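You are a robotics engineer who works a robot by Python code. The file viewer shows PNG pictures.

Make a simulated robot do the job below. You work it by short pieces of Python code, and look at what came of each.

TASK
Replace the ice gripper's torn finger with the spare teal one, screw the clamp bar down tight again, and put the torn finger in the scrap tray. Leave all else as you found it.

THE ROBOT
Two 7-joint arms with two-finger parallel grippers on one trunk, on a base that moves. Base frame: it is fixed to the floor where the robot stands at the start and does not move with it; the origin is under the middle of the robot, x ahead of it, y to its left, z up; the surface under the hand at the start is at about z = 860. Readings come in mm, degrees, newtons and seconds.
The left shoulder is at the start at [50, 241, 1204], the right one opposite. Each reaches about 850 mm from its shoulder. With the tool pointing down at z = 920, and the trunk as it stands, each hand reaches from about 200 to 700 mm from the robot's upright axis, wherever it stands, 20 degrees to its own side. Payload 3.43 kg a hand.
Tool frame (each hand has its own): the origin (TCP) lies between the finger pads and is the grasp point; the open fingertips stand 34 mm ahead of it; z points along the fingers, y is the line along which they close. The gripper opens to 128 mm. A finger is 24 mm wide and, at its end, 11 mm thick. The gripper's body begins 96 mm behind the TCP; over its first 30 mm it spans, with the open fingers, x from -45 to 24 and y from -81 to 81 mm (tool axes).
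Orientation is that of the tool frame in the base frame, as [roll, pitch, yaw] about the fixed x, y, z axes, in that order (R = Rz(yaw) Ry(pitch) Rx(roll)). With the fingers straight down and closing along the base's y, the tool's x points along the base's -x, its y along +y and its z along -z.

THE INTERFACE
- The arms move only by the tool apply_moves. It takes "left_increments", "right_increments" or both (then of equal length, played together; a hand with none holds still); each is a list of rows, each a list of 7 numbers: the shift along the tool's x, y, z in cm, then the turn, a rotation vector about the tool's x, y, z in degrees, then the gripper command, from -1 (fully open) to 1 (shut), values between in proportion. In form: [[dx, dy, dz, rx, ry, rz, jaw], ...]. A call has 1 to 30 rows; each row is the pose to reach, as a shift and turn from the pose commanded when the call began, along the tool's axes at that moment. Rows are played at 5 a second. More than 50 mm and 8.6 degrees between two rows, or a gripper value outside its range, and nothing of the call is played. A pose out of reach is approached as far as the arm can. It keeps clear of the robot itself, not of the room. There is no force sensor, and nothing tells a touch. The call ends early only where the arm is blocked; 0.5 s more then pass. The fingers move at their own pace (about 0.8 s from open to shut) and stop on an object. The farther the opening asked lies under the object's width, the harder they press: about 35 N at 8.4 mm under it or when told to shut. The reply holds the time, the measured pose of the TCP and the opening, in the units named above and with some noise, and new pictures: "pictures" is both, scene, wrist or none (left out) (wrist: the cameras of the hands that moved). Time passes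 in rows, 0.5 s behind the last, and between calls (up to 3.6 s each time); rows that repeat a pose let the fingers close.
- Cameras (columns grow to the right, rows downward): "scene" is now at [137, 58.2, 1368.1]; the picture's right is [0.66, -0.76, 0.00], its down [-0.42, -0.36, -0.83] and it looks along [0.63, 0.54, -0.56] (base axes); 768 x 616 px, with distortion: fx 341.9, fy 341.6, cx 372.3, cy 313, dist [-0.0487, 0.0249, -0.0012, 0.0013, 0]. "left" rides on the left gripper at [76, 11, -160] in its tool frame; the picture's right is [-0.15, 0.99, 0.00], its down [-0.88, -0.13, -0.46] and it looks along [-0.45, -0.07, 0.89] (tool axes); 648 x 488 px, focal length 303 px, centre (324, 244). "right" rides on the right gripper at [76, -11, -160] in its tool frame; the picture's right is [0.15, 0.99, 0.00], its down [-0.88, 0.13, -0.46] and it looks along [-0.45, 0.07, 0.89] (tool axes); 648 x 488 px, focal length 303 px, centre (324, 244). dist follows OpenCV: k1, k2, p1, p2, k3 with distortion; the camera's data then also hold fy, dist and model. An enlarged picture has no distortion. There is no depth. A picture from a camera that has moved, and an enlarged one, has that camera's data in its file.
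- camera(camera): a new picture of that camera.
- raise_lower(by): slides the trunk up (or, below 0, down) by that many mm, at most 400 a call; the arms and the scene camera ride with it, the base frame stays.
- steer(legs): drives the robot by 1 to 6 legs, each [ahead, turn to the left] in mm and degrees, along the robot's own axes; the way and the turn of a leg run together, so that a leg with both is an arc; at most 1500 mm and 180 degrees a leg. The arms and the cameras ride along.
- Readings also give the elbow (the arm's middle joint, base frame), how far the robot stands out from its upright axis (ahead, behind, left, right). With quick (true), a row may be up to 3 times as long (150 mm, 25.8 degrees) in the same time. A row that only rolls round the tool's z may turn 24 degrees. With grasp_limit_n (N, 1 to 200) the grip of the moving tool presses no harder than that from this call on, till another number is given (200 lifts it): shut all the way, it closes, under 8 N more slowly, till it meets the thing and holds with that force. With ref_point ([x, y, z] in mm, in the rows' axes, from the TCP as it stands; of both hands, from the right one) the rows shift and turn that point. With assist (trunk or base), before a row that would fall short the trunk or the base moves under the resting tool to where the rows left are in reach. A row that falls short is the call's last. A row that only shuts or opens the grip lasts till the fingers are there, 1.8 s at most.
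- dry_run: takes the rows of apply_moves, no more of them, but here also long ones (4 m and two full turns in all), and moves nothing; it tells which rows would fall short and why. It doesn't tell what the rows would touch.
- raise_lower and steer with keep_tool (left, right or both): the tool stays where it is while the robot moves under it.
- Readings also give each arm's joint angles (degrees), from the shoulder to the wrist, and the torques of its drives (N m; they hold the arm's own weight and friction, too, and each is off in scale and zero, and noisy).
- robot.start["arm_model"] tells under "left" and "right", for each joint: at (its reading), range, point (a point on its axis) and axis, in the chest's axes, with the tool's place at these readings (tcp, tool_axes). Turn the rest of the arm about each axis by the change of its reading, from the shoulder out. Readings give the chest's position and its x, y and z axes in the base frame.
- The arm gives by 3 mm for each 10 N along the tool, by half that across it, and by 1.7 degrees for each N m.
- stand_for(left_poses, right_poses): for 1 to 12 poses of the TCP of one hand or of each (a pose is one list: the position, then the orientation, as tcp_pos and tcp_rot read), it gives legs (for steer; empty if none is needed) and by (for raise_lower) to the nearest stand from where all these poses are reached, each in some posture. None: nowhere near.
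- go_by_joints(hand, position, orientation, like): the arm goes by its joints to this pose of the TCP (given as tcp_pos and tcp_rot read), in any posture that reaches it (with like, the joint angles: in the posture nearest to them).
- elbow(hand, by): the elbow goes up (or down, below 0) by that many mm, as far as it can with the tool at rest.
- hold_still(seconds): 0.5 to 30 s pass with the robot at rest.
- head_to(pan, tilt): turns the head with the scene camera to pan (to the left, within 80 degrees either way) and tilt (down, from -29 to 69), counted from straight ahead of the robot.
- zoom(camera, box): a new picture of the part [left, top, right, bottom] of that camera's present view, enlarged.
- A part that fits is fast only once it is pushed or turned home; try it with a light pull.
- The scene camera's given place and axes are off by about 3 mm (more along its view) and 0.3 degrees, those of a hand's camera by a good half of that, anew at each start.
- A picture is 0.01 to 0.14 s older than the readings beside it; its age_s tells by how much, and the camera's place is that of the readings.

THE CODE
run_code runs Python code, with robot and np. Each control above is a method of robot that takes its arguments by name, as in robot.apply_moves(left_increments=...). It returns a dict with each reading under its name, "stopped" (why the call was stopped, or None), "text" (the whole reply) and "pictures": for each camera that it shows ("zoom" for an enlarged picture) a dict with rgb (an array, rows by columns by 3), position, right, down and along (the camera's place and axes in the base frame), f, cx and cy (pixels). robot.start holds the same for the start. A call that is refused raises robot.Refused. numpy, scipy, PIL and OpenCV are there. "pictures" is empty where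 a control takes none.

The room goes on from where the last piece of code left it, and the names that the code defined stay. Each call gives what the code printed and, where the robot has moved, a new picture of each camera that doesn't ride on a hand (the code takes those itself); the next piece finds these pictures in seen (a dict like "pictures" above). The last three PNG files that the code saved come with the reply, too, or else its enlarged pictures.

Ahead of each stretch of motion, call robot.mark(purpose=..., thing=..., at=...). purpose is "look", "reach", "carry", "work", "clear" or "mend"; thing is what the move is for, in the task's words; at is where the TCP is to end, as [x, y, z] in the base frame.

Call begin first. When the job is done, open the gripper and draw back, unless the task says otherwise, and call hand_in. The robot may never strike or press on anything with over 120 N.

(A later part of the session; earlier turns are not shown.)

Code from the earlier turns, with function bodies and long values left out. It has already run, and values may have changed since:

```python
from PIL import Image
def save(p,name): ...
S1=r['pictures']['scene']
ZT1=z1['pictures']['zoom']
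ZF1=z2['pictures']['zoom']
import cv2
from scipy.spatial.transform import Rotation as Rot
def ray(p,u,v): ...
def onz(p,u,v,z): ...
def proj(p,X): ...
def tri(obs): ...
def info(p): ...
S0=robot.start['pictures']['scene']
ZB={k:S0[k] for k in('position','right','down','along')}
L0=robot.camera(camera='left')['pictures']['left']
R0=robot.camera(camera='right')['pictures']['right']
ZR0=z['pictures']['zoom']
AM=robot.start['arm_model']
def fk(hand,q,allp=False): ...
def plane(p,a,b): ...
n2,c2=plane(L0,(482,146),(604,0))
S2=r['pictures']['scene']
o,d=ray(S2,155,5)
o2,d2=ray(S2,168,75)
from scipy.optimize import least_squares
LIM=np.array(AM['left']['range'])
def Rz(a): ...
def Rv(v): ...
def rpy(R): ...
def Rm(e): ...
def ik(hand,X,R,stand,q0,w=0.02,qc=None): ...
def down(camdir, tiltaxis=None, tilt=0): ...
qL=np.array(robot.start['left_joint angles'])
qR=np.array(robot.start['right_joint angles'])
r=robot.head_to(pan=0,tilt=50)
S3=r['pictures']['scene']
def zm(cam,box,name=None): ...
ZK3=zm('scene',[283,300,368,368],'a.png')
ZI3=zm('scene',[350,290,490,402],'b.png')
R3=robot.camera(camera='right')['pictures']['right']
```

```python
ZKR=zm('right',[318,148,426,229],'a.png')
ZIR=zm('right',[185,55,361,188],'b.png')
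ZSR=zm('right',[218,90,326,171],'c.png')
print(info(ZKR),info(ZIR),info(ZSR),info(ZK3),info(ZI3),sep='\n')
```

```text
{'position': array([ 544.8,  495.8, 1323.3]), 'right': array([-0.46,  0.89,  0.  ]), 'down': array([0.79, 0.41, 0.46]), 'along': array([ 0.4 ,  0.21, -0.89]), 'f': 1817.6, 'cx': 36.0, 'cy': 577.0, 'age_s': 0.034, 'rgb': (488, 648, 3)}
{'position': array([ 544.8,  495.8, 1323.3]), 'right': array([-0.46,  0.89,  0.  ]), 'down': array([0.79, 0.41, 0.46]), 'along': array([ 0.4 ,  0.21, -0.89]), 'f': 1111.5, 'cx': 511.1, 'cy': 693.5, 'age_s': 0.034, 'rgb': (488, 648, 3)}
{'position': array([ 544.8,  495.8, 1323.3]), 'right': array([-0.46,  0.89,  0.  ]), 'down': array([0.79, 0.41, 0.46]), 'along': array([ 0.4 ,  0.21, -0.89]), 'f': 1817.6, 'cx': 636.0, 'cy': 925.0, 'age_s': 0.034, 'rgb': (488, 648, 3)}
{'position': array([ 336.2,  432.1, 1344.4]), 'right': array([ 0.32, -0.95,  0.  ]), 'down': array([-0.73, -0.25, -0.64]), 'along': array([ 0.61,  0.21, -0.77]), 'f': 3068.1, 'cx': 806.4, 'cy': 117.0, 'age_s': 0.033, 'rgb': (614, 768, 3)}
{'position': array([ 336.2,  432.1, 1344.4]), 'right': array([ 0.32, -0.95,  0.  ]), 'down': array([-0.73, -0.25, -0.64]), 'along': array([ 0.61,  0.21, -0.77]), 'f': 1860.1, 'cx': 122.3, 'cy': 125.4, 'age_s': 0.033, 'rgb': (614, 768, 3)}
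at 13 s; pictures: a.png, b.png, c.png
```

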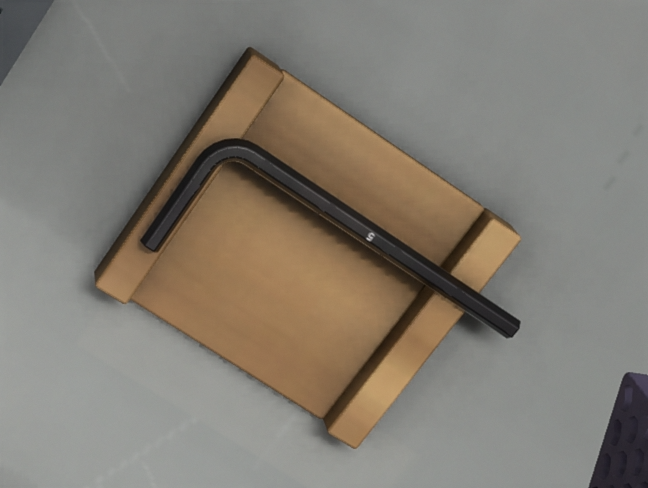

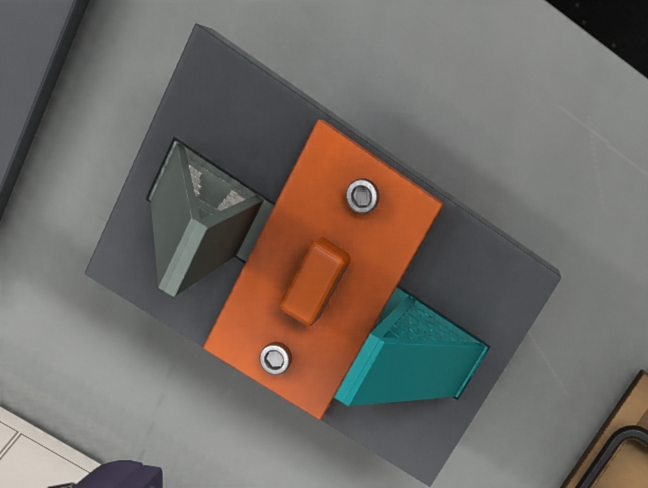

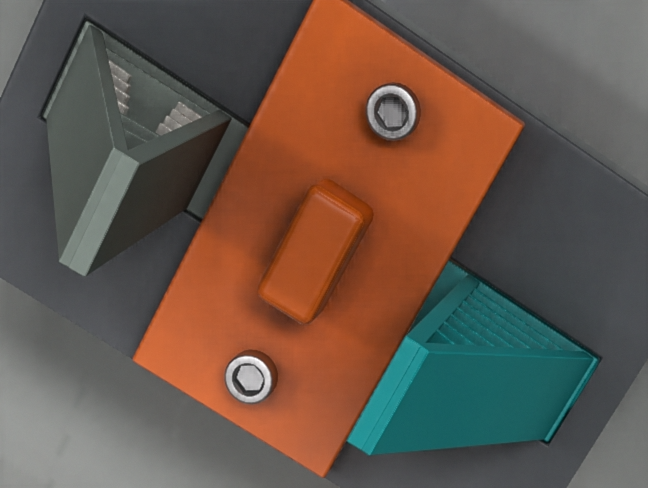

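```python
OBS={
'scrN':[(ZI3,327,370),(ZSR,391.5,113),(ZB,394,311),(ZR0,495,217)],
'scrF':[(ZI3,405,202),(ZSR,249.5,378)],
'plNL':[(ZI3,67,346),(ZIR,560,278),(ZB,263,285),(ZR0,635,205)],
'plNR':[(ZI3,561,540),(ZIR,196,24),(ZB,490,430),(ZR0,334,137)],
'plFR':[(ZI3,649,280),(ZIR,84,273),(ZB,641,342)],
'plFL':[(ZI3,195,120),(ZIR,430,486)],
'barNL':[(ZI3,229,384),(ZIR,442,205),(ZB,337,310),(ZR0,552,201)],
'barNR':[(ZI3,394,447),(ZIR,319,120),(ZB,414,357),(ZR0,449,174)],
'barFL':[(ZI3,340,159),(ZIR,321,419)],
'barNRb':[(ZI3,391,464),(ZB,414,372),(ZR0,437,165)],
'tornNI':[(ZI3,485,165),(ZSR,138,162),(ZB,476,151),(ZR0,580,390)],
'tornFO':[(ZI3,531,107),(ZSR,59,262),(ZB,523,141),(ZR0,531,430)],
'tealNI':[(ZI3,289,97),(ZSR,408,335),(ZB,395,106)],
'tealFO':[(ZI3,303,32),(ZSR,370,455),(ZB,417,88)],
'pockRN':[(ZI3,567,424),(ZSR,84,15)],
'pockRF':[(ZI3,588,360),(ZSR,39,118)],
'pockLN':[(ZI3,144,264),(ZSR,603,357)],
'pockLF':[(ZI3,177,209),(ZSR,549,445)],
'keytip':[(ZK3,93,233),(ZKR,515,329),(ZB,128,238)],
'keyshort':[(ZK3,602,269),(ZKR,148,245)],
'key5':[(ZK3,306,309),(ZKR,370,237),(ZB,187,271)],
'railLNo':[(ZK3,100,344),(ZKR,520,237),(ZB,112,268)],
'railLFo':[(ZK3,290,87),(ZKR,358,448),(ZB,226,216)],
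'railRNo':[(ZK3,492,503),(ZKR,251,49),(ZB,222,342)],
'railRFo':[(ZK3,662,226),(ZKR,95,285)],
'railRNbot':[(ZK3,497,533),(ZB,222,362)],
'basNR':[(ZI3,466,610),(ZB,478,550),(ZR0,221,68)],
}
for k,o in OBS.items():
    X,e=tri(o);print(k,X,e)
```

```text
scrN [584.06 463.97 954.38] [2.39 1.74 2.68 3.95]
scrF [637.88 459.05 961.57] [1.13 1.13]
plNL [577.94 529.83 941.39] [2.34 1.74 2.33 3.58]
plNR [565.49 400.29 940.38] [2.01 2.08 2.15 2.77]
plFR [647.73 392.19 941.87] [1.35 2.32 1.61]
plFL [655.71 521.29 950.78] [1.05 1.05]
barNL [575.71 486.34 949.59] [2.09 2.23 2.38 3.14]
barNR [571.69 443.38 948.66] [2.53 2.29 3.09 4.1 ]
barFL [649.95 479.21 957.12] [1.19 1.19]
barNRb [572.09 442.96 942.15] [1.56 2.41 3.75]
tornNI [ 600.83  438.72 1026.89] [1.4  2.14 3.05 2.86]
tornFO [ 619.95  432.58 1026.47] [2.02 2.15 2.55 2.47]
tealNI [ 605.36  484.3  1029.47] [0.49 3.29 3.66]
tealFO [ 624.19  487.1  1029.54] [0.87 2.19 1.58]
pockRN [594.48 406.4  948.  ] [0.95 0.95]
pockRF [615.06 404.6  947.34] [0.89 0.89]
pockLN [604.45 518.93 951.35] [0.94 0.94]
pockLF [625.25 516.86 949.93] [1.19 1.19]
keytip [627.13 674.03 884.85] [1.69 2.   1.73]
keyshort [647.45 579.45 891.64] [0.89 0.89]
key5 [622.95 627.85 887.25] [1.18 1.75 1.37]
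railLNo [606.68 662.57 882.17] [1.08 1.73 1.5 ]
railLFo [674.26 656.16 882.32] [1.46 2.7  1.95]
railRNo [598.21 580.17 882.  ] [1.32 1.87 1.87]
railRFo [663.39 573.62 887.55] [0.75 0.75]
railRNbot [602.07 582.73 867.05] [0.14 0.14]
basNR [580.32 415.28 863.37] [1.71 2.17 3.79]
at 13 s; pictures: none, as the robot has not moved
```

```python
for p in (ZB,ZI3,ZK3,S0,S1,S2,S3,ZT1,ZF1): p['cam']='scene'
for p in (ZSR,ZIR,ZKR,ZR0,R0,R3): p['cam']='right'
L0['cam']='left'
CD={'scene':np.zeros(6),'right':np.zeros(6),'left':np.zeros(6)}
def cor(p,cd=None):
    d=(cd or CD)[p['cam']]
    R=np.stack([p['right'],p['down'],p['along']],1)
    U,_,Vt=np.linalg.svd(R);R=U@Vt
    q={k:v for k,v in p.items()};q['position']=np.asarray(p['position'])+R@d[:3]
    R2=R@Rv(d[3:]);q['right'],q['down'],q['along']=R2.T
    return q
PRI={'scene':np.array([2,2,4,.25,.25,.25]),'right':np.array([1.2,1.2,2,.15,.15,.15]),'left':np.array([1.2,1.2,2,.15,.15,.15])}
def icepts(g):
    cx,cy,zp,yaw,px,py,bx,by,bt,s,hh,fw,fi,fh,ft,po,pw=g
    L={'scrN':(-s,0,bt+hh),'scrF':(s,0,bt+hh),'plNL':(-px,py,0),'plNR':(-px,-py,0),'plFR':(px,-py,0),'plFL':(px,py,0),
    'barNL':(-bx,by,bt),'barNR':(-bx,-by,bt),'barFL':(bx,by,bt),'barNRb':(-bx,-by,0),
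    'tornNI':(-fw,-fi,fh),'tornFO':(fw,-fi-ft,fh),'tealNI':(-fw,fi,fh),'tealFO':(fw,fi+ft,fh),
    'pockRN':(-pw,-po,0),'pockRF':(pw,-po,0),'pockLN':(-pw,po,0),'pockLF':(pw,po,0)}
    R=Rz(yaw);return {k:R@np.array(v)+[cx,cy,zp] for k,v in L.items()}
g0=np.array([612,461,940,-5.5,41,65,39,22,8,28,6,10,25,86,4,57,10.5])
def BA(OBS,extra=None):
    free=[k for k in OBS if k not in icepts(g0)]
    x0=np.r_[CD['scene'],CD['right'],CD['left'],g0,np.concatenate([tri(OBS[k])[0] for k in free])]
    def unpack(x):
        cd={'scene':x[:6],'right':x[6:12],'left':x[12:18]};g=x[18:18+len(g0)];P=icepts(g)
        for i,k in enumerate(free):P[k]=x[18+len(g0)+3*i:][:3]
        return cd,g,P
    def f(x):
        cd,g,P=unpack(x);r=[cd[c]/PRI[c] for c in cd];cache={}
        for k,o in OBS.items():
            for p,u,v in o:
                if id(p) not in cache:cache[id(p)]=cor(p,cd)
                r.append((proj(cache[id(p)],P[k])[0]-[u,v])/(1.5 if p['f']>500 else .7))
        if extra:r.append(extra(cd,g,P))
        return np.concatenate(r)
    s=least_squares(f,x0,loss='soft_l1');return unpack(s.x),s
def ex(cd,g,P):
    zs=np.array([P[k][2] for k in('railLNo','railLFo','railRNo','railRFo')])
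    return np.r_[(zs-zs.mean())/.3,(P['railRNbot'][2]-860)/3,(P['basNR'][2]-P['railRNbot'][2])/.5,(P['railRNbot'][:2]-P['railRNo'][:2])/.4]
(cd,g,P),s=BA(OBS,ex);print(cd,g,np.sqrt(np.mean(s.fun**2)),sep='\n')
for k in OBS:print(k,P[k],[ (proj(cor(p,cd),P[k])[0]-[u,v]).round(1).tolist() for p,u,v in OBS[k]])
```

```text
{'scene': array([-0.58,  3.29, -2.  , -0.19, -0.09, -0.41]), 'right': array([-0.86,  0.77,  0.62,  0.01, -0.01, -0.04]), 'left': array([-0., -0.,  0.,  0., -0., -0.])}
[612.97 461.24 936.55  -5.43  41.77  65.83  39.59  21.84   7.89  28.94   5.37   9.9   23.51  86.26   4.17  58.2   10.56]
0.6952666546676156
scrN [584.15 463.98 949.8 ] [[0.6, 0.2], [-0.1, -1.2], [0.7, 0.2], [-0.5, 2.4]]
scrF [641.78 458.5  949.8 ] [[-0.6, -0.0], [-0.1, 0.1]]
plNL [577.62 530.73 936.55] [[0.4, -0.9], [1.0, -1.1], [-0.3, -1.7], [1.0, 0.5]]
plNR [565.15 399.66 936.55] [[-0.4, -0.7], [-0.9, -0.5], [0.5, -1.1], [0.3, -0.8]]
plFR [648.32 391.75 936.55] [[-0.4, -0.0], [0.5, 0.4], [0.4, -2.7]]
plFL [660.78 522.82 936.55] [[-0.2, 0.6], [0.0, -0.1]]
barNL [575.63 486.73 944.44] [[-0.1, -0.6], [-0.7, 0.3], [0.2, -0.1], [-0.5, -1.2]]
barNR [571.49 443.25 944.44] [[0.1, 0.9], [-1.2, 0.1], [-0.9, 0.6], [1.3, 2.7]]
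barFL [654.44 479.23 944.44] [[-0.4, 0.4], [-0.4, -0.0]]
barNRb [571.49 443.25 936.55] [[-0.6, -0.0], [-1.0, 2.4], [-3.5, -0.5]]
tornNI [ 600.89  438.78 1022.81] [[2.2, -1.2], [1.0, 0.4], [0.1, 1.7], [1.0, -1.1]]
tornFO [ 620.2   432.75 1022.81] [[0.4, 0.7], [0.4, -0.1], [-0.8, -2.3], [-1.7, -0.4]]
tealNI [ 605.34  485.59 1022.81] [[-0.4, -1.2], [-0.6, 0.4], [-5.9, 1.5]]
tealFO [ 625.44  487.86 1022.81] [[-0.0, -0.1], [-0.1, 0.2], [2.6, -0.9]]
pockRN [596.95 404.3  936.55] [[-1.0, 0.9], [0.7, 0.4]]
pockRF [617.96 402.3  936.55] [[0.9, 0.1], [-0.5, -0.6]]
pockLN [607.97 520.18 936.55] [[-0.2, 1.8], [-0.8, 0.7]]
pockLF [628.99 518.18 936.55] [[-1.6, -0.2], [-0.5, -0.2]]
keytip [628.78 679.34 872.69] [[0.3, 0.9], [0.2, 0.7], [-0.1, -1.3]]
keyshort [652.56 583.07 874.16] [[-0.3, -0.0], [-0.4, -0.1]]
key5 [624.57 631.84 875.26] [[-0.0, -0.3], [0.5, -0.3], [0.9, 0.4]]
railLNo [607.72 667.36 869.93] [[0.2, -1.1], [0.3, -1.1], [-0.3, 0.0]]
railLFo [677.04 661.09 870.02] [[-1.3, 0.2], [-2.5, -0.1], [0.1, -0.3]]
railRNo [599.37 583.27 870.07] [[1.3, 0.4], [2.0, 2.8], [-0.8, 1.3]]
railRFo [669.06 577.12 870.  ] [[0.5, -0.0], [0.6, 0.1]]
railRNbot [599.42 583.38 859.74] [[0.1, 0.4], [0.3, -0.3]]
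basNR [578.85 414.48 859.65] [[-0.0, 0.1], [1.1, 0.3], [1.2, 0.2]]
at 13 s; pictures: none, as the robot has not moved
```

```python
CD=cd;G=g;PP=P
ZG3=zm('scene',[240,50,500,250],'a.png');ZG3['cam']='scene'
zm('scene',[485,250,605,350],'b.png')
zm('scene',[355,210,435,295],'c.png')
ST=robot.camera(camera='scene');print(ST['text'])
```

```text
taken
at 13 s; pictures: a.png, b.png, c.png
```

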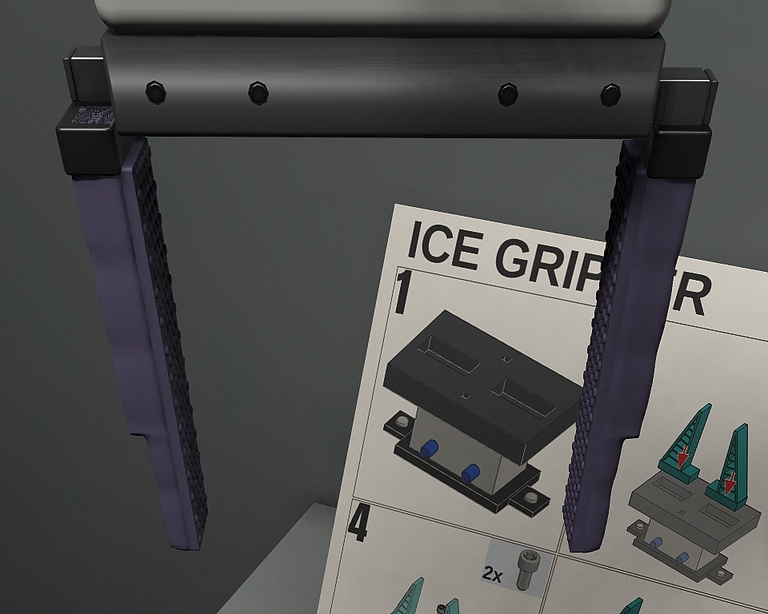

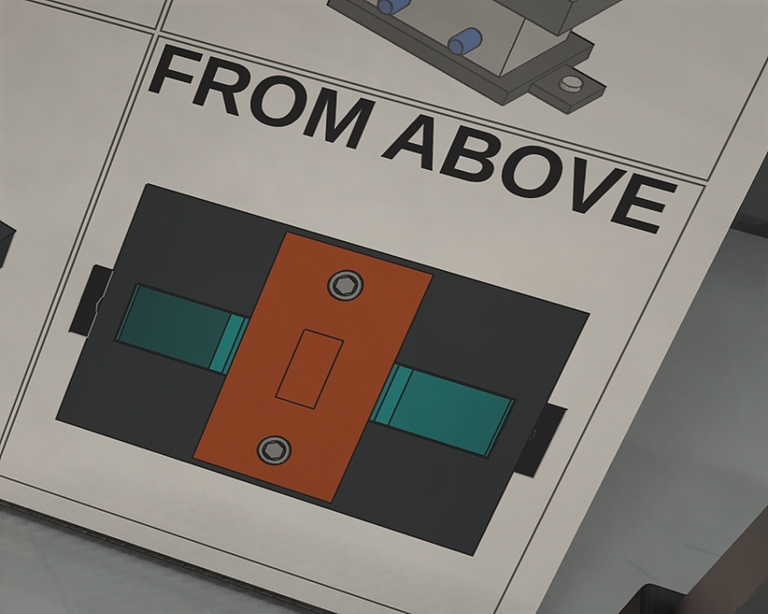

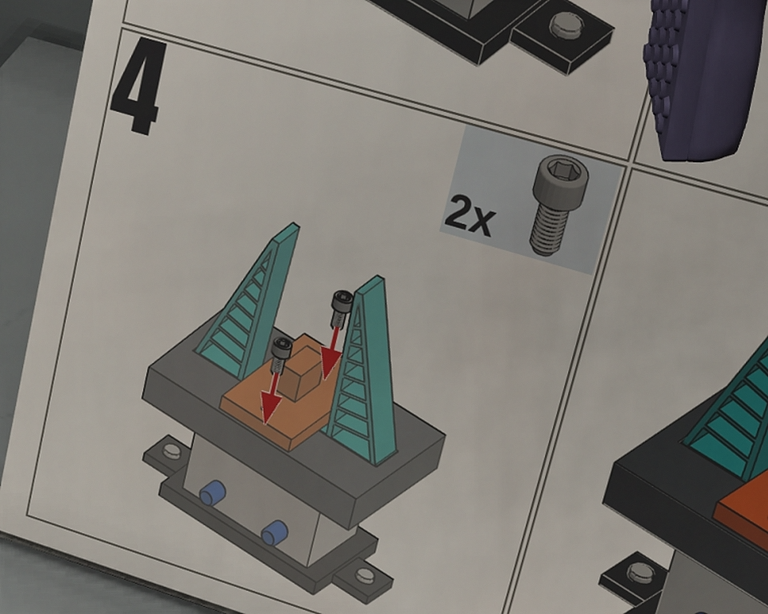

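```python
from PIL import ImageDraw
def crop(p,box,sc,name,pts=None,lines=None,gain=1.0,gamma=1.0):
    a=np.asarray(p['rgb']).astype(float)/255;a=np.clip((a*gain)**gamma,0,1)
    im=Image.fromarray((a*255).astype(np.uint8)).crop(box).resize((int((box[2]-box[0])*sc),int((box[3]-box[1])*sc)),Image.BICUBIC)
    d=ImageDraw.Draw(im);tf=lambda q:((q[0]+.5-box[0])*sc-.5,(q[1]+.5-box[1])*sc-.5)
    for q in (pts if pts is not None else []):
        x,y=tf(q);d.ellipse([x-2,y-2,x+2,y+2],outline=(255,0,0))
    for l in (lines or []): d.line([tf(q) for q in l],fill=(0,255,0))
    if name: im.save(name)
    return im
kr=cor(ZKR);k3=cor(ZK3)
# key axis from the dark silhouette
def keypts(p,z):
    a=np.asarray(p['rgb']).astype(int);m=(a.max(2)<78)&(a.max(2)-a.min(2)<14)
    m=cv2.morphologyEx(m.astype(np.uint8),cv2.MORPH_CLOSE,np.ones((7,7),np.uint8))
    n,lab,st,_=cv2.connectedComponentsWithStats(m);return lab,st
lab,st=keypts(ZKR,872.5);k=lab[237,360];vv,uu=np.nonzero(lab==k)
W=np.array([onz(kr,u,v,872.5) for u,v in zip(uu,vv)])
sel=(W[:,1]>605)&(W[:,1]<674);c=np.polyfit(W[sel,1],W[sel,0],1);yaw=-np.degrees(np.arctan(c[0]));print('yaw',yaw,c)
Lk=(W-[np.polyval(c,630),630,872.5])@Rz(yaw);print(Lk.min(0),Lk.max(0),np.polyval(c,630))
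s2=(Lk[:,0]>14)&(Lk[:,0]<28);print('short arm y',Lk[s2,1].min(),Lk[s2,1].max(),'long x',Lk[sel,0].min(),Lk[sel,0].max())
print('floor',tri([(k3,337,129),(kr,324,419)]),tri([(k3,152,385),(kr,483,209)]))
print('rail inner',onz(kr,487,209,870),onz(kr,283,72,870),onz(kr,329,432,870),onz(kr,127,303,870))
sr=cor(ZSR);i3=cor(ZI3)
print('knob',[ (tri([(i3,*a),(sr,*b)])[0]-G[:3])@Rz(G[3]) for a,b in [((336,287),(368,214)),((376,298),(315,186)),((369,222),(308,324)),((406,231),(260,295))]])
def pose(r,h): return np.array(r[h+'_tcp_pos']),Rm(r[h+'_tcp_rot'])
Xr,Rr=pose(r,'right')
def fingerlines(X,R,gap,p):
    out=[]
    for s in(1,-1):
        pts=[(12,s*gap/2,-60),(12,s*gap/2,34),(12,s*(gap/2+11),34),(12,s*(gap/2+11),-16)]
        out.append(proj(p,[X+R@np.array(q) for q in pts]))
        out.append(proj(p,[X+R@np.array(q) for q in [(12,s*gap/2,34),(-12,s*gap/2,34),(-12,s*gap/2,-60)]]))
    return out
crop(ZG3,(100,350,680,614),2,'a.png',lines=fingerlines(Xr,Rr,128.2,cor(ZG3)),gain=1.6)
```

```text
yaw 23.97259108448364 [ -0.44 909.07]
[-64.11 -92.89   0.  ] [72.66 83.32  0.  ] 628.9377993089197
short arm y -89.40846408774537 81.59577392417553 long x -64.11062943785976 71.03661145204191
floor (array([676.21, 651.51, 861.68]), array([0.43, 0.43])) (array([607.5 , 658.11, 860.79]), array([0.09, 0.09]))
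rail inner [605.79 655.86 870.  ] [600.19 592.28 870.  ] [676.38 652.29 870.  ] [669.58 586.65 870.  ]
knob [array([-12.47,   5.4 ,  24.55]), array([-11.54,  -5.  ,  24.86]), array([11.46,  5.15, 22.67]), array([11.22, -4.81, 24.72])]
at 13 s; pictures: a.png
```

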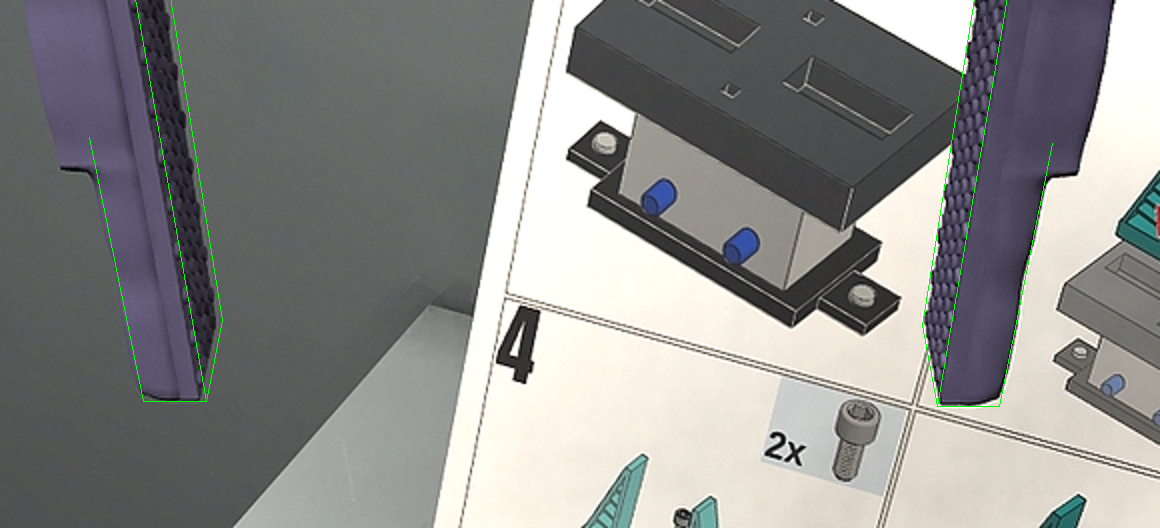

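```python
def keyedges(LL=95.,LS=35.,rb=9.,af=5.):
    # key frame: origin at the tip, +z from tip to corner, +x along the short arm, y normal to the L; returns the six edge polylines
    out=[];rc=af/np.sqrt(3)
    for k in range(6):
        a=np.radians(60*k);ox,oy=rc*np.cos(a),rc*np.sin(a)
        pl=[(ox,oy,0)]+[(rb-(rb-ox)*np.cos(t),oy,LL-rb+(rb-ox)*np.sin(t)) for t in np.linspace(0,np.pi/2,8)]+[(LS,oy,LL-ox)]
        out.append(np.array(pl))
    out.append(np.array([o[0] for o in out[:6]]+[out[0][0]]));out.append(np.array([o[-1] for o in out[:6]]+[out[0][-1]]))
    return out
def keypose(tip,yaw):
    x=Rz(yaw)@[1,0,0];z=Rz(yaw)@[0,-1,0];return np.array(tip),np.stack([x,np.cross(z,x),z],1)
KT,KR=keypose([628.8,679.3,872.5],-5.4)
def kl(p,T_,R_,**k): return [proj(p,e@R_.T+T_) for e in keyedges(**k)]
crop(ZKR,(120,120,540,350),2.6,'a.png',lines=kl(kr,KT,KR,LL=93.6,LS=33),gain=1.5)
crop(ZK3,(70,200,630,420),2,'b.png',lines=kl(k3,KT,KR,LL=93.6,LS=33),gain=1.8)
```

```text
at 13 s; pictures: a.png, b.png
```

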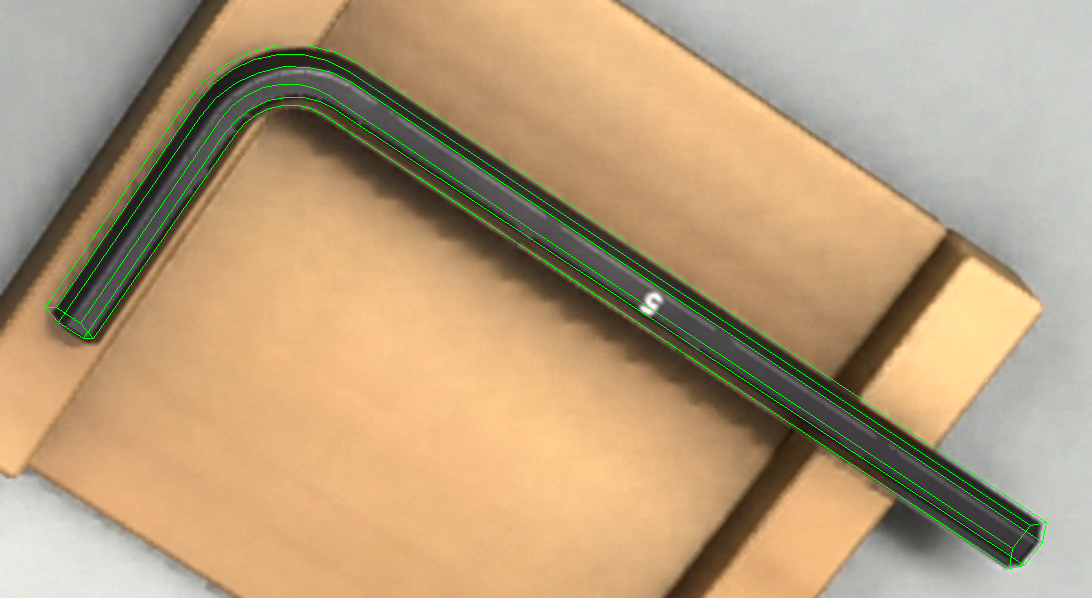

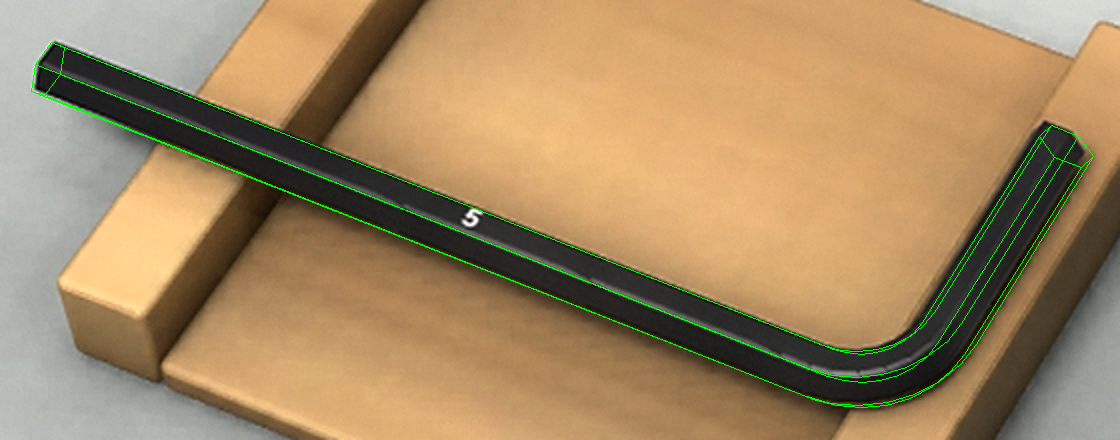

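```python
from scipy.spatial.transform import Slerp
from scipy.interpolate import PchipInterpolator
LAST=r;CMD={};JAW={'left':-1.,'right':-1.};LOG=[]
def sync(h=None):
    for k in([h] if h else('left','right')):CMD[k]=pose(LAST,k)
sync()
def jaw(gap): return float(np.clip(1-gap/64,-1,1))
def ang(Ra,Rb): return np.degrees(np.linalg.norm(Rot.from_matrix(Ra.T@Rb).as_rotvec()))
def path(h,wps,v=40,w=7.5,blend=True,start=None,n=None,ease=2.0):
    """wps: (X,R,jaw or None[,speed mm/row]); rows of a flowing path from the commanded pose"""
    X0,R0_=start or CMD[h];j=JAW[h];P=[(np.array(X0,float),R0_,j)];t=[0.]
    for wp in wps:
        X=np.array(wp[0],float);R=wp[1] if wp[1] is not None else P[-1][1];j=wp[2] if len(wp)>2 and wp[2] is not None else j
        vv=wp[3] if len(wp)>3 else v
        t.append(t[-1]+max(np.linalg.norm(X-P[-1][0])/vv,ang(R,P[-1][1])/w,.5));P.append((X,R,j))
    t=np.array(t);Tt=t[-1];Xs=np.array([p[0] for p in P]);sl=Slerp(t,Rot.from_matrix([p[1] for p in P]))
    fx=PchipInterpolator(t,Xs) if blend and len(P)>2 else (lambda s:np.array([np.interp(s,t,Xs[:,i]) for i in range(3)]))
    N=n or int(np.ceil(Tt+ease))
    while True:
        sp=np.minimum(1,np.minimum(np.arange(N)+.5,N-np.arange(N)-.5)/max(ease,1e-6));s=np.cumsum(sp);s=np.clip(s/s[-1]*Tt,0,Tt)
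        out=[(np.array(fx(u)),sl(u).as_matrix(),float(np.interp(u,t,[p[2] for p in P]))) for u in s]
        a=[P[0]]+out
        if all(np.linalg.norm(a[i+1][0]-a[i][0])<49 and ang(a[i][1],a[i+1][1])<8.5 for i in range(N)):return out
        N+=1
def rows(h,ps):
    X0,R0_=CMD[h];return [[*(R0_.T@(X-X0)/10).tolist(),*np.degrees(Rot.from_matrix(R0_.T@R).as_rotvec()).tolist(),j] for X,R,j in ps]
def show(r,hs=('left','right')):
    print('t',r['time_s'],'stopped',r['stopped'],'base',r['robot x, y, heading'],'chest',r['chest position'])
    for h in hs:
        print(h,r[h+'_tcp_pos'],r[h+'_tcp_rot'],'gap',r[h+'_finger_gap'],'q',r[h+'_joint angles'],'tau',r[h+'_joint torques'])
        X,R=pose(r,h);print('   off command',X-CMD[h][0],np.degrees(Rot.from_matrix(R@CMD[h][1].T).as_rotvec()))
def play(left=None,right=None,quiet=False,**kw):
    global LAST
    ps={k:list(v) for k,v in(('left',left),('right',right)) if v};N=max(len(v) for v in ps.values())
    for v in ps.values():v+= [v[-1]]*(N-len(v))
    nc=int(np.ceil(N/30));m=int(np.ceil(N/nc))
    for i in range(0,N,m):
        r=robot.apply_moves(**{k+'_increments':rows(k,v[i:i+m]) for k,v in ps.items()},**kw);LAST=r;LOG.append(r)
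        for k,v in ps.items():CMD[k]=v[i:i+m][-1][:2];JAW[k]=v[i:i+m][-1][2]
        if r['stopped']:print('STOPPED',r['text']);break
    if not quiet:show(r,list(ps))
    return r
def dry(**ps):
    r=robot.dry_run(**{k+'_increments':rows(k,v) for k,v in ps.items()});print(r['text']);return r
KT,KR=keypose([628.6,679.2,872.5],-5.4)
Rpick=down(-95.4);Xpick=KT+KR@[0,0,42]+[0,0,34-6.5]
# key in the right hand, key in the left hand
KinR=(Rpick.T@(KT-Xpick),Rpick.T@KR)
KinL=(np.array([7.5,0,97.5]),np.diag([-1.,1,-1]))
def comp(a,b): return a[0]+a[1]@b[0],a[1]@b[1]
def inv(a): return -a[1].T@a[0],a[1].T
def handover(C,phi,fw):
    # C: right TCP; the two tools meet at 90 degrees; fw: how far both point ahead instead of down
    m=Rz(phi)@np.array([np.sin(np.radians(fw)),0,-np.cos(np.radians(fw))]);l=Rz(phi)@np.array([0,1.,0])
    n=(m+l)/2**.5;a=(m-l)/2**.5;Rr=np.stack([-a,np.cross(n,-a),n],1)
    K=comp((np.array(C,float),Rr),KinR);return (np.array(C,float),Rr),comp(K,inv(KinL)),K
stand=(196.9,383.8,18.6,1203.6)
qp,e=ik('right',Xpick,Rpick,stand,qR);print('pick',Xpick,qp,e)
qs,e=ik('left',[584,464,1044],down(0),stand,np.array([90,25,87,85,-90,95,0.]));print('scrN',qs,e)
print('scrF',ik('left',[642,458,1044],down(0),stand,qs))
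for C,phi,fw in[((560,580,1040),10,0),((570,580,1060),10,20),((590,590,1080),10,35),((560,620,1030),0,20)]:
    HR,HL,K=handover(C,phi,fw)
    print(C,phi,fw,'R',*ik('right',*HR,stand,np.array([90,40,-87,100,90,-90,100.])),'L',HL[0],*ik('left',*HL,stand,np.array([90,50,87,100,-90,95,0.])))
```

```text
pick [624.65 637.39 900.  ] [ 84.2  -11.29 -95.25  54.65  87.72 -83.36   0.33] 0.022334758621049968
scrN [ 82.4    1.42 -67.81  91.51 -97.59 112.    68.51] 0.024661288502855885
scrF (array([  85.51,   -4.12,  -69.34,   74.43, -100.42,  108.84,   57.4 ]), np.float64(0.005704022698733218))
(560, 580, 1040) 10 0 R [ 120.03   24.42 -122.86  114.73  117.81  -17.91  169.  ] 0.08202385779696629 L [ 542.42  636.5  1059.8 ] [ 41.04  27.73 -11.5  108.87 -87.66 112.    48.84] 0.013170823185668258
(570, 580, 1060) 10 20 R [ 51.26  17.06 -47.76 123.73  52.03 -84.88 169.  ] 0.031223426557642587 L [ 546.2   635.4  1076.04] [ 34.65  21.6   -0.97 120.74 -98.41 112.    37.43] 0.012304879754545943
(590, 590, 1080) 10 35 R [ 58.43  20.84 -56.44 125.85  42.81 -77.98 169.  ] 0.025918971968411322 L [ 562.57  644.76 1091.92] [  31.71   17.27    4.9   124.68 -105.27  109.38   24.4 ] 0.012578332509467608
(560, 620, 1030) 0 20 R [ 38.62   0.95 -47.49 120.86  27.02 -93.29 169.  ] 0.029597636511521298 L [ 546.18  678.69 1046.04] [ 33.82  27.88  -1.17 108.67 -91.33 112.    19.65] 0.008230787161437079
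at 13 s; pictures: none, as the robot has not moved
```

```python
def handover(C,phi,fw,beta=45):
    Rr=Rz(phi)@Rv([0,-fw,0])@Rv([beta,0,0])@down(90)
    K=comp((np.array(C,float),Rr),KinR);return (np.array(C,float),Rr),comp(K,inv(KinL)),K
qs,e=ik('left',[584,464,1044],down(0),stand,np.array([105,15,-80,85,-100,100,60.]));print('scrN',qs,e,fk('left',qs,True)[2][3])
print('scrF',ik('left',[642,458,1044],down(0),stand,qs))
for C,phi,fw,be in[((590,570,1070),40,0,45),((590,590,1060),30,0,45),((580,590,1060),40,0,55),((600,600,1060),45,10,45),((600,600,1060),35,15,45),((590,600,1060),30,0,35)]:
    HR,HL,K=handover(C,phi,fw,be)
    a=ik('right',*HR,stand,np.array([90,15,-87,85,90,-60,130.]));b=ik('left',*HL,stand,np.array([85,50,-75,115,-90,60,40.]))
    print(C,phi,fw,be,'\n   R',a[0].round(),round(a[1],1),'L',HL[0].round(),rpy(HL[1]).round(),b[0].round(),round(b[1],1))
```

```text
scrN [ 93.63   4.65 -80.2   91.51 -86.06  99.97  68.91] 0.0018313848926456511 [359.76 246.55  23.22]
scrF (array([ 94.46,  -1.78, -81.4 ,  74.43, -87.95,  99.33,  58.11]), np.float64(0.0058732815294941275))
(590, 570, 1070) 40 0 45 
   R [ 84.  25. -75.  89. 118. -72. 129.] 0.0 L [ 547.  610. 1090.] [135.   0.  40.] [ 85.  65. -73. 129. -80.  56.  85.] 0.0
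(590, 590, 1060) 30 0 45 
   R [ 84.  26. -78.  94. 112. -63. 141.] 0.0 L [ 554.  637. 1080.] [135.   0.  30.] [ 82.  65. -73. 119. -67.  60.  61.] 0.0
(580, 590, 1060) 40 0 55 
   R [ 76.  24. -71.  87. 120. -68. 124.] 0.0 L [ 539.  627. 1090.] [145.   0.  40.] [ 91.  62. -74. 126. -78.  68.  87.] 0.0
(600, 600, 1060) 45 10 45 
   R [ 82.  21. -74.  85. 114. -69. 119.] 0.0 L [ 551.  634. 1078.] [135. -10.  45.] [ 82.  69. -72. 135. -96.  55.  91.] 0.0
(600, 600, 1060) 35 15 45 
   R [ 83.  27. -78.  98. 105. -57. 132.] 0.0 L [ 556.  641. 1077.] [135. -15.  35.] [ 82.  70. -73. 131. -88.  52.  72.] 0.0
(590, 600, 1060) 30 0 35 
   R [ 90.  19. -81.  90. 109. -69. 147.] 0.0 L [ 553.  649. 1069.] [125.   0.  30.] [ 74.  72. -72. 119. -58.  50.  46.] 0.0
at 13 s; pictures: none, as the robot has not moved
```

```python
HR,HL,KH=handover((590,600,1060),33,0,50)
print(HR[0],rpy(HR[1]),HL[0],rpy(HL[1]))
def off(P,d): return P[0]+P[1]@np.array(d,float),P[1]
up=lambda z:np.array([0,0,float(z)])
p1=path('right',[(Xpick+up(75),Rpick,jaw(20)),(Xpick,Rpick,jaw(20),22)])
print(len(p1))
Rmid=Slerp([0,1],Rot.from_matrix([Rpick,HR[1]]))
dry(right=[(Xpick+up(75),Rpick,0),(Xpick,Rpick,0),(Xpick+up(60),Rpick,0),((Xpick+up(60)+HR[0])/2+up(20),Rmid(.5).as_matrix(),0),(*HR,0)])
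print(np.degrees(Rot.from_matrix(HR[1]@Rpick.T).as_rotvec()))
preL=off(HL,[0,0,-50])
Rm2=Slerp([0,1],Rot.from_matrix([CMD['left'][1],HL[1]]));print(np.degrees(Rot.from_matrix(HL[1]@CMD['left'][1].T).as_rotvec()))
print(LAST['left_joint angles'])
```

```text
[ 590.  600. 1060.] [180. -50. 123.] [ 552.81  643.5  1084.84] [140.   0.  33.]
15
every row is in reach
[ -15.35   62.48 -130.3 ]
[  25.07  -51.63 -156.47]
[25.7, 117.1, 19.4, 133.3, -38.8, 102.2, -132.6]
at 13 s; pictures: scene
```

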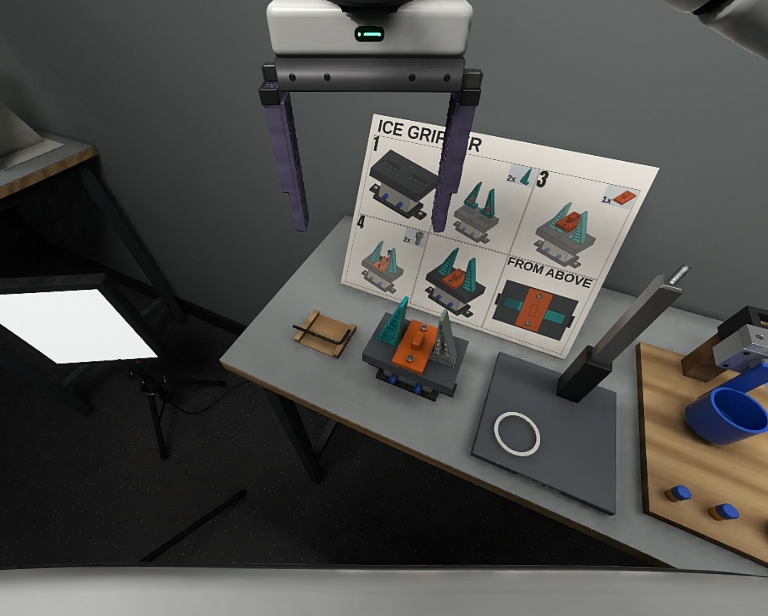

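```python
robot.mark(purpose='reach',thing='hex key',at=Xpick.tolist())
r=play(right=p1)
def pic(cam,box=None,name=None):
    p=robot.camera(camera=cam)['pictures'][cam] if box is None else zm(cam,box)
    p['cam']=cam
    if name:save(p,name)
    return p
def look(cam,X,half,name=None,full=None):
    p=cor(full or pic(cam));u,v=proj(p,X)[0];H,W=p['rgb'].shape[:2];hw=max(half,W/12);hh=hw*H/W
    u=np.clip(u,hw,W-hw);v=np.clip(v,hh,H-hh)
    return pic(cam,[u-hw,v-hh,u+hw,v+hh],name)
a=look('right',KT+KR@[0,0,55],110,'a.png');b=look('scene',KT+KR@[0,0,45],60,'b.png')
Xr,Rr=pose(r,'right')
crop(a,(0,0,648,488),1.4,'a.png',lines=kl(cor(a),KT,KR,LL=93,LS=33)+fingerlines(Xr,Rr,r['right_finger_gap'],cor(a)))
crop(b,(0,0,768,614),1.2,'b.png',lines=kl(cor(b),KT,KR,LL=93,LS=33)+fingerlines(Xr,Rr,r['right_finger_gap'],cor(b)),gain=1.4)
```

```text
t 16.5 stopped None base [197.7, 382.7, 18.6] chest [197.2, 384.2, 1207.9]
right [624.0, 637.5, 899.5] [-179.9, -0.2, -95.4] gap 20.3 q [83.7, -10.9, -95.3, 55.2, 87.1, -83.2, 0.9] tau [16.21, -0.97, 4.84, 0.55, -0.07, 0.07, 0.0]
   off command [-0.65  0.11 -0.5 ] [-0.21 -0.08  0.  ]
at 17 s; pictures: scene, a.png, b.png
```

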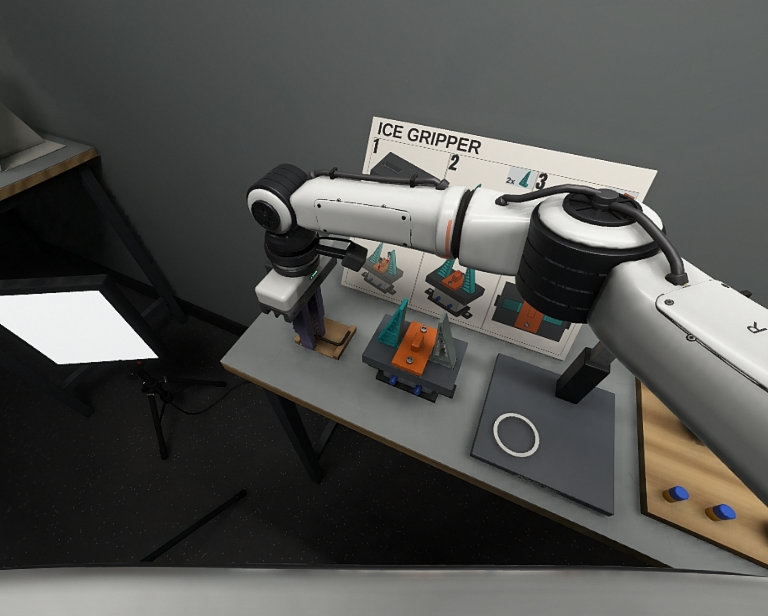

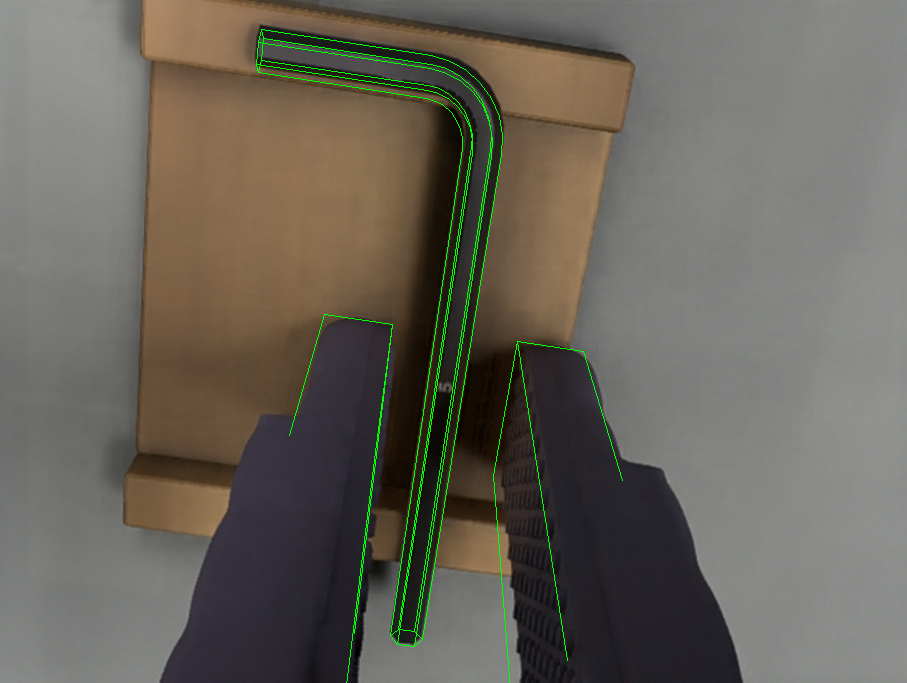

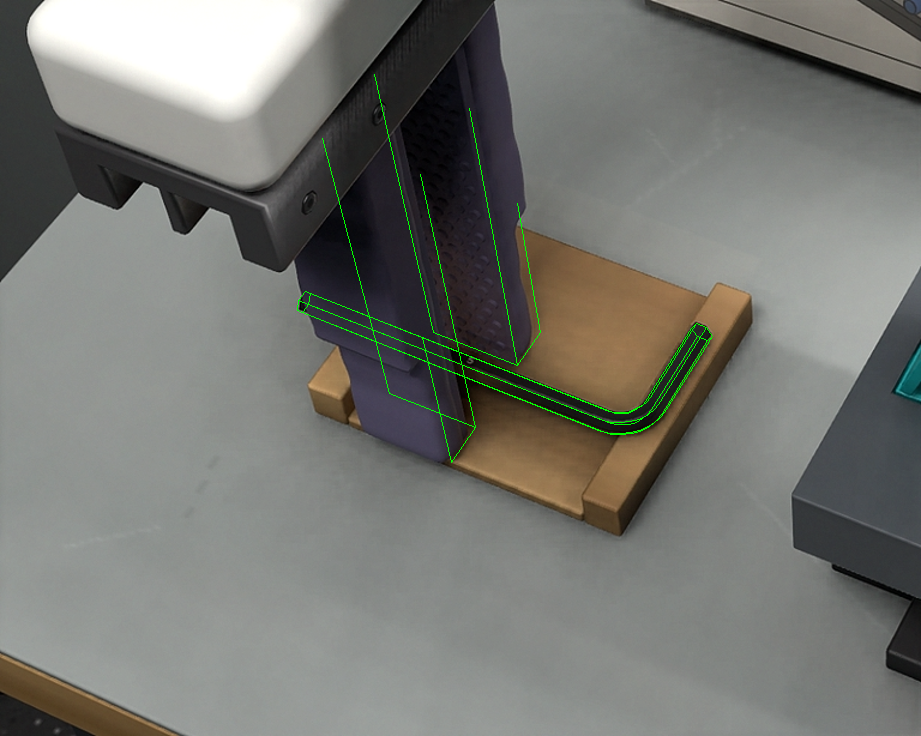

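```python
print(LAST['right_elbow'],LAST['left_tcp_pos'])
sync('left')
XL0,RL0=CMD['left']
def Lway(s):
    cam=198.8+(393-198.8)*s
    return Rz(33)@Rv([-40*s,0,0])@Rz(-33)@down(cam)
print(ang(Lway(1),HL[1]),preL[0])
wl=[(XL0+(preL[0]-XL0)*s+np.array([0,40,0])*np.sin(np.pi*s),Lway(s),-1+(jaw(26)+1)*s) for s in np.linspace(0,1,9)[1:]]
dry(left=wl)
dry(left=wl+[(*HL,0),(np.array([560,600,1100.]),down(20),0),(np.array([584,464,1080.]),down(0),0),(np.array([584,464,1044.]),down(0),0)]);
```

```text
[578.3, 344.4, 1175.8] [294.9, 744.5, 1186.7]
1.7855237238959585e-14 [ 535.3   670.46 1123.14]
left hand would fall short: row 8 (row 8: the arm would meet the other arm; short by 24.0 mm and 207.0 degrees; the last pose is in reach with the trunk moved by -50.0 mm; with assist the robot looks for a place from which the rows are in reach)
left hand would fall short: row 8, 9, 10, 11, 12 (row 8: the arm would meet the other arm; short by 24.0 mm and 207.0 degrees; the last pose is in reach with the trunk moved by -250.0 mm; with assist the robot looks for a place from which the rows are in reach)
at 17 s; pictures: scene
```

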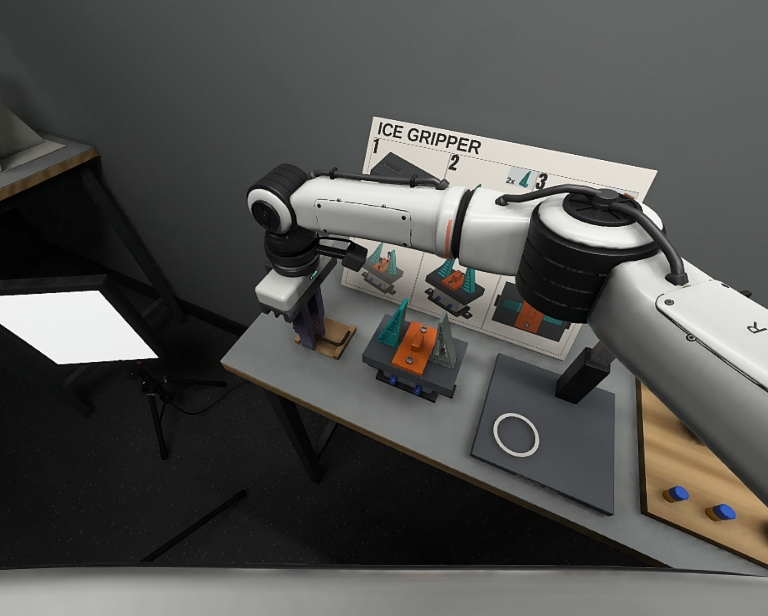

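```python
POST,e=tri([(cor(S0),504,263),(cor(S1),12,284),(cor(S3),687,268)]);print('post',POST,e)
def world(h,q,st):
    X,R,P,A=fk(h,q,True);Rc=Rz(st[2]);C=np.array([st[0],st[1],st[3]]);return Rc@X+C,Rc@R,P@Rc.T+C,A@Rc.T
def swivel(P):
    u=P[5]-P[1];u/=np.linalg.norm(u);e=P[3]-P[1];e-=u*(e@u);d=np.array([0,0,-1.]);d-=u*(d@u)
    return np.degrees(np.arccos(e@d/np.linalg.norm(e)/np.linalg.norm(d)))
def iks(h,X,R,st,q0,sw):
    def f(q):
        x,r,P,A=world(h,q,st);return np.r_[x-X,np.degrees(Rot.from_matrix(r@R.T).as_rotvec())*3,.3*(swivel(P)-sw)]
    s=least_squares(f,np.clip(q0,LIM[:,0]+2.1,LIM[:,1]-2.1),bounds=(LIM[:,0]+2,LIM[:,1]-2));return s.x,np.linalg.norm(s.fun)
def segd(a,b,p):
    t=np.clip((p-a)@(b-a)/((b-a)@(b-a)),0,1);return np.linalg.norm(a+t*(b-a)-p)
def postclear(h,q,st):
    X,R,P,A=world(h,q,st);out=[]
    for z in np.linspace(1000,POST[2],8):
        p=np.array([POST[0],POST[1],z]);rr=5 if z>1100 else 16
        out.append(min(segd(P[1],P[3],p)-58,np.linalg.norm(P[3]-p)-75,segd(P[3],P[5],p)-48,segd(P[5],X-R[:,2]*110,p)-60)-rr)
    return min(out)
def curst(r=None):
    r=r or LAST;return (r['chest position'][0],r['chest position'][1],np.degrees(np.arctan2(r['chest axes'][0][1],r['chest axes'][0][0])),r['chest position'][2])
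st=curst();qn=np.array(LAST['right_joint angles']);print('swivel now',swivel(world('right',qn,st)[2]),postclear('right',qn,st),'at start',swivel(world('right',qR,st)[2]))
for sw in(90,105,115):
    print('swivel',sw);q=qn
    for nm,X,R in[('pick',Xpick,Rpick),('lift',Xpick+up(90),Rpick),('HR',*HR),('bar',[613,461,972],down(-95.4)),('bar down',[540,560,895],down(-95.4)),('fing',[610,430,990],down(-95.4)),('fing t',[610,430,990],down(-95.4,tilt=-20))]:
        q,e=iks('right',np.array(X,float),R,st,q if nm!='bar' else qn,sw);print('  ',nm,q.round(),round(e,1),'elbow',world('right',q,st)[2][3].round(),'clear',round(postclear('right',q,st)))
s=pic('scene');X,R,P,A=world('right',qn,st);c=cor(s)
circ=lambda C,a,rad:[C+rad*(np.cos(t)*np.cross(a,[1,0,0])/np.linalg.norm(np.cross(a,[1,0,0]))+np.sin(t)*np.cross(a,np.cross(a,[1,0,0]))/np.linalg.norm(np.cross(a,[1,0,0]))) for t in np.linspace(0,6.3,30)]
crop(s,(230,130,768,500),2,'a.png',lines=[proj(c,P[3:6]),proj(c,circ(P[3]+45*A[3],A[3],50)),proj(c,circ(P[3]-45*A[3],A[3],50))],pts=proj(c,POST),gain=1.5)
```

```text
post [ 651.63  227.55 1127.95] [1.99 1.83 0.75]
swivel now 90.8004506436614 63.266343972170546 at start 89.07061319322983
swivel 90
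   pick [ 83. -11. -95.  55.  87. -83.   1.] 0.0 elbow [ 580.  342. 1171.] clear 62
   lift [ 92. -10. -89.  57.  91. -92.   1.] 0.0 elbow [ 584.  340. 1217.] clear 78
   HR [ 90.  26. -90.  90. 128. -54. 128.] 0.0 elbow [ 633.  153. 1210.] clear 30
   bar [ 90.  25. -90. 103.  90. -90.  13.] 0.0 elbow [ 633.  161. 1208.] clear 26
   bar down [ 83.   4. -97.  92.  83. -83.  24.] 0.0 elbow [ 615.  271. 1168.] clear -10
   fing [ 92.  30. -89. 109.  92. -92.  13.] 0.0 elbow [ 630.  130. 1217.] clear 43
   fing t [ 91.  46. -90. 122.  87. -71.  11.] 0.0 elbow [ 608.   49. 1210.] clear 42
swivel 105
   pick [  90.  -12. -107.   55.  100.  -76.    0.] 0.0 elbow [ 579.  348. 1203.] clear 79
   lift [  99.  -11. -101.   57.  104.  -84.    1.] 0.0 elbow [ 580.  341. 1250.] clear 102
   HR [ 102.   25. -106.   90.  144.  -47.  118.] 0.0 elbow [ 628.  158. 1262.] clear 67
   bar [ 103.   23. -105.  103.   99.  -78.   12.] 0.0 elbow [ 628.  166. 1267.] clear 73
   bar down [  94.    2. -108.   92.   93.  -72.   24.] 0.0 elbow [ 613.  282. 1221.] clear 35
   fing [ 106.   29. -105.  109.  101.  -79.   12.] 0.0 elbow [ 623.  134. 1279.] clear 83
   fing t [ 108.   44. -110.  122.   94.  -57.   11.] 0.0 elbow [ 603.   56. 1276.] clear 66
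swivel 115
   pick [  95.  -14. -115.   55.  109.  -72.   -1.] 0.0 elbow [ 574.  354. 1223.] clear 96
   lift [ 103.  -12. -109.   57.  113.  -80.   -1.] 0.0 elbow [ 573.  345. 1271.] clear 121
   HR [ 109.   22. -116.   90.  158.  -43.  109.] 0.0 elbow [ 621.  168. 1295.] clear 90
   bar [ 110.   21. -114.  103.  106.  -70.   10.] 0.0 elbow [ 618.  176. 1304.] clear 101
   bar down [ 100.   -1. -115.   92.  100.  -65.   23.] 0.0 elbow [ 605.  294. 1254.] clear 70
   fing [ 114.   26. -115.  109.  107.  -71.   10.] 0.0 elbow [ 612.  143. 1317.] clear 107
   fing t [ 119.   40. -122.  122.   99.  -49.    9.] 0.0 elbow [ 594.   69. 1318.] clear 79
at 17 s; pictures: a.png
```

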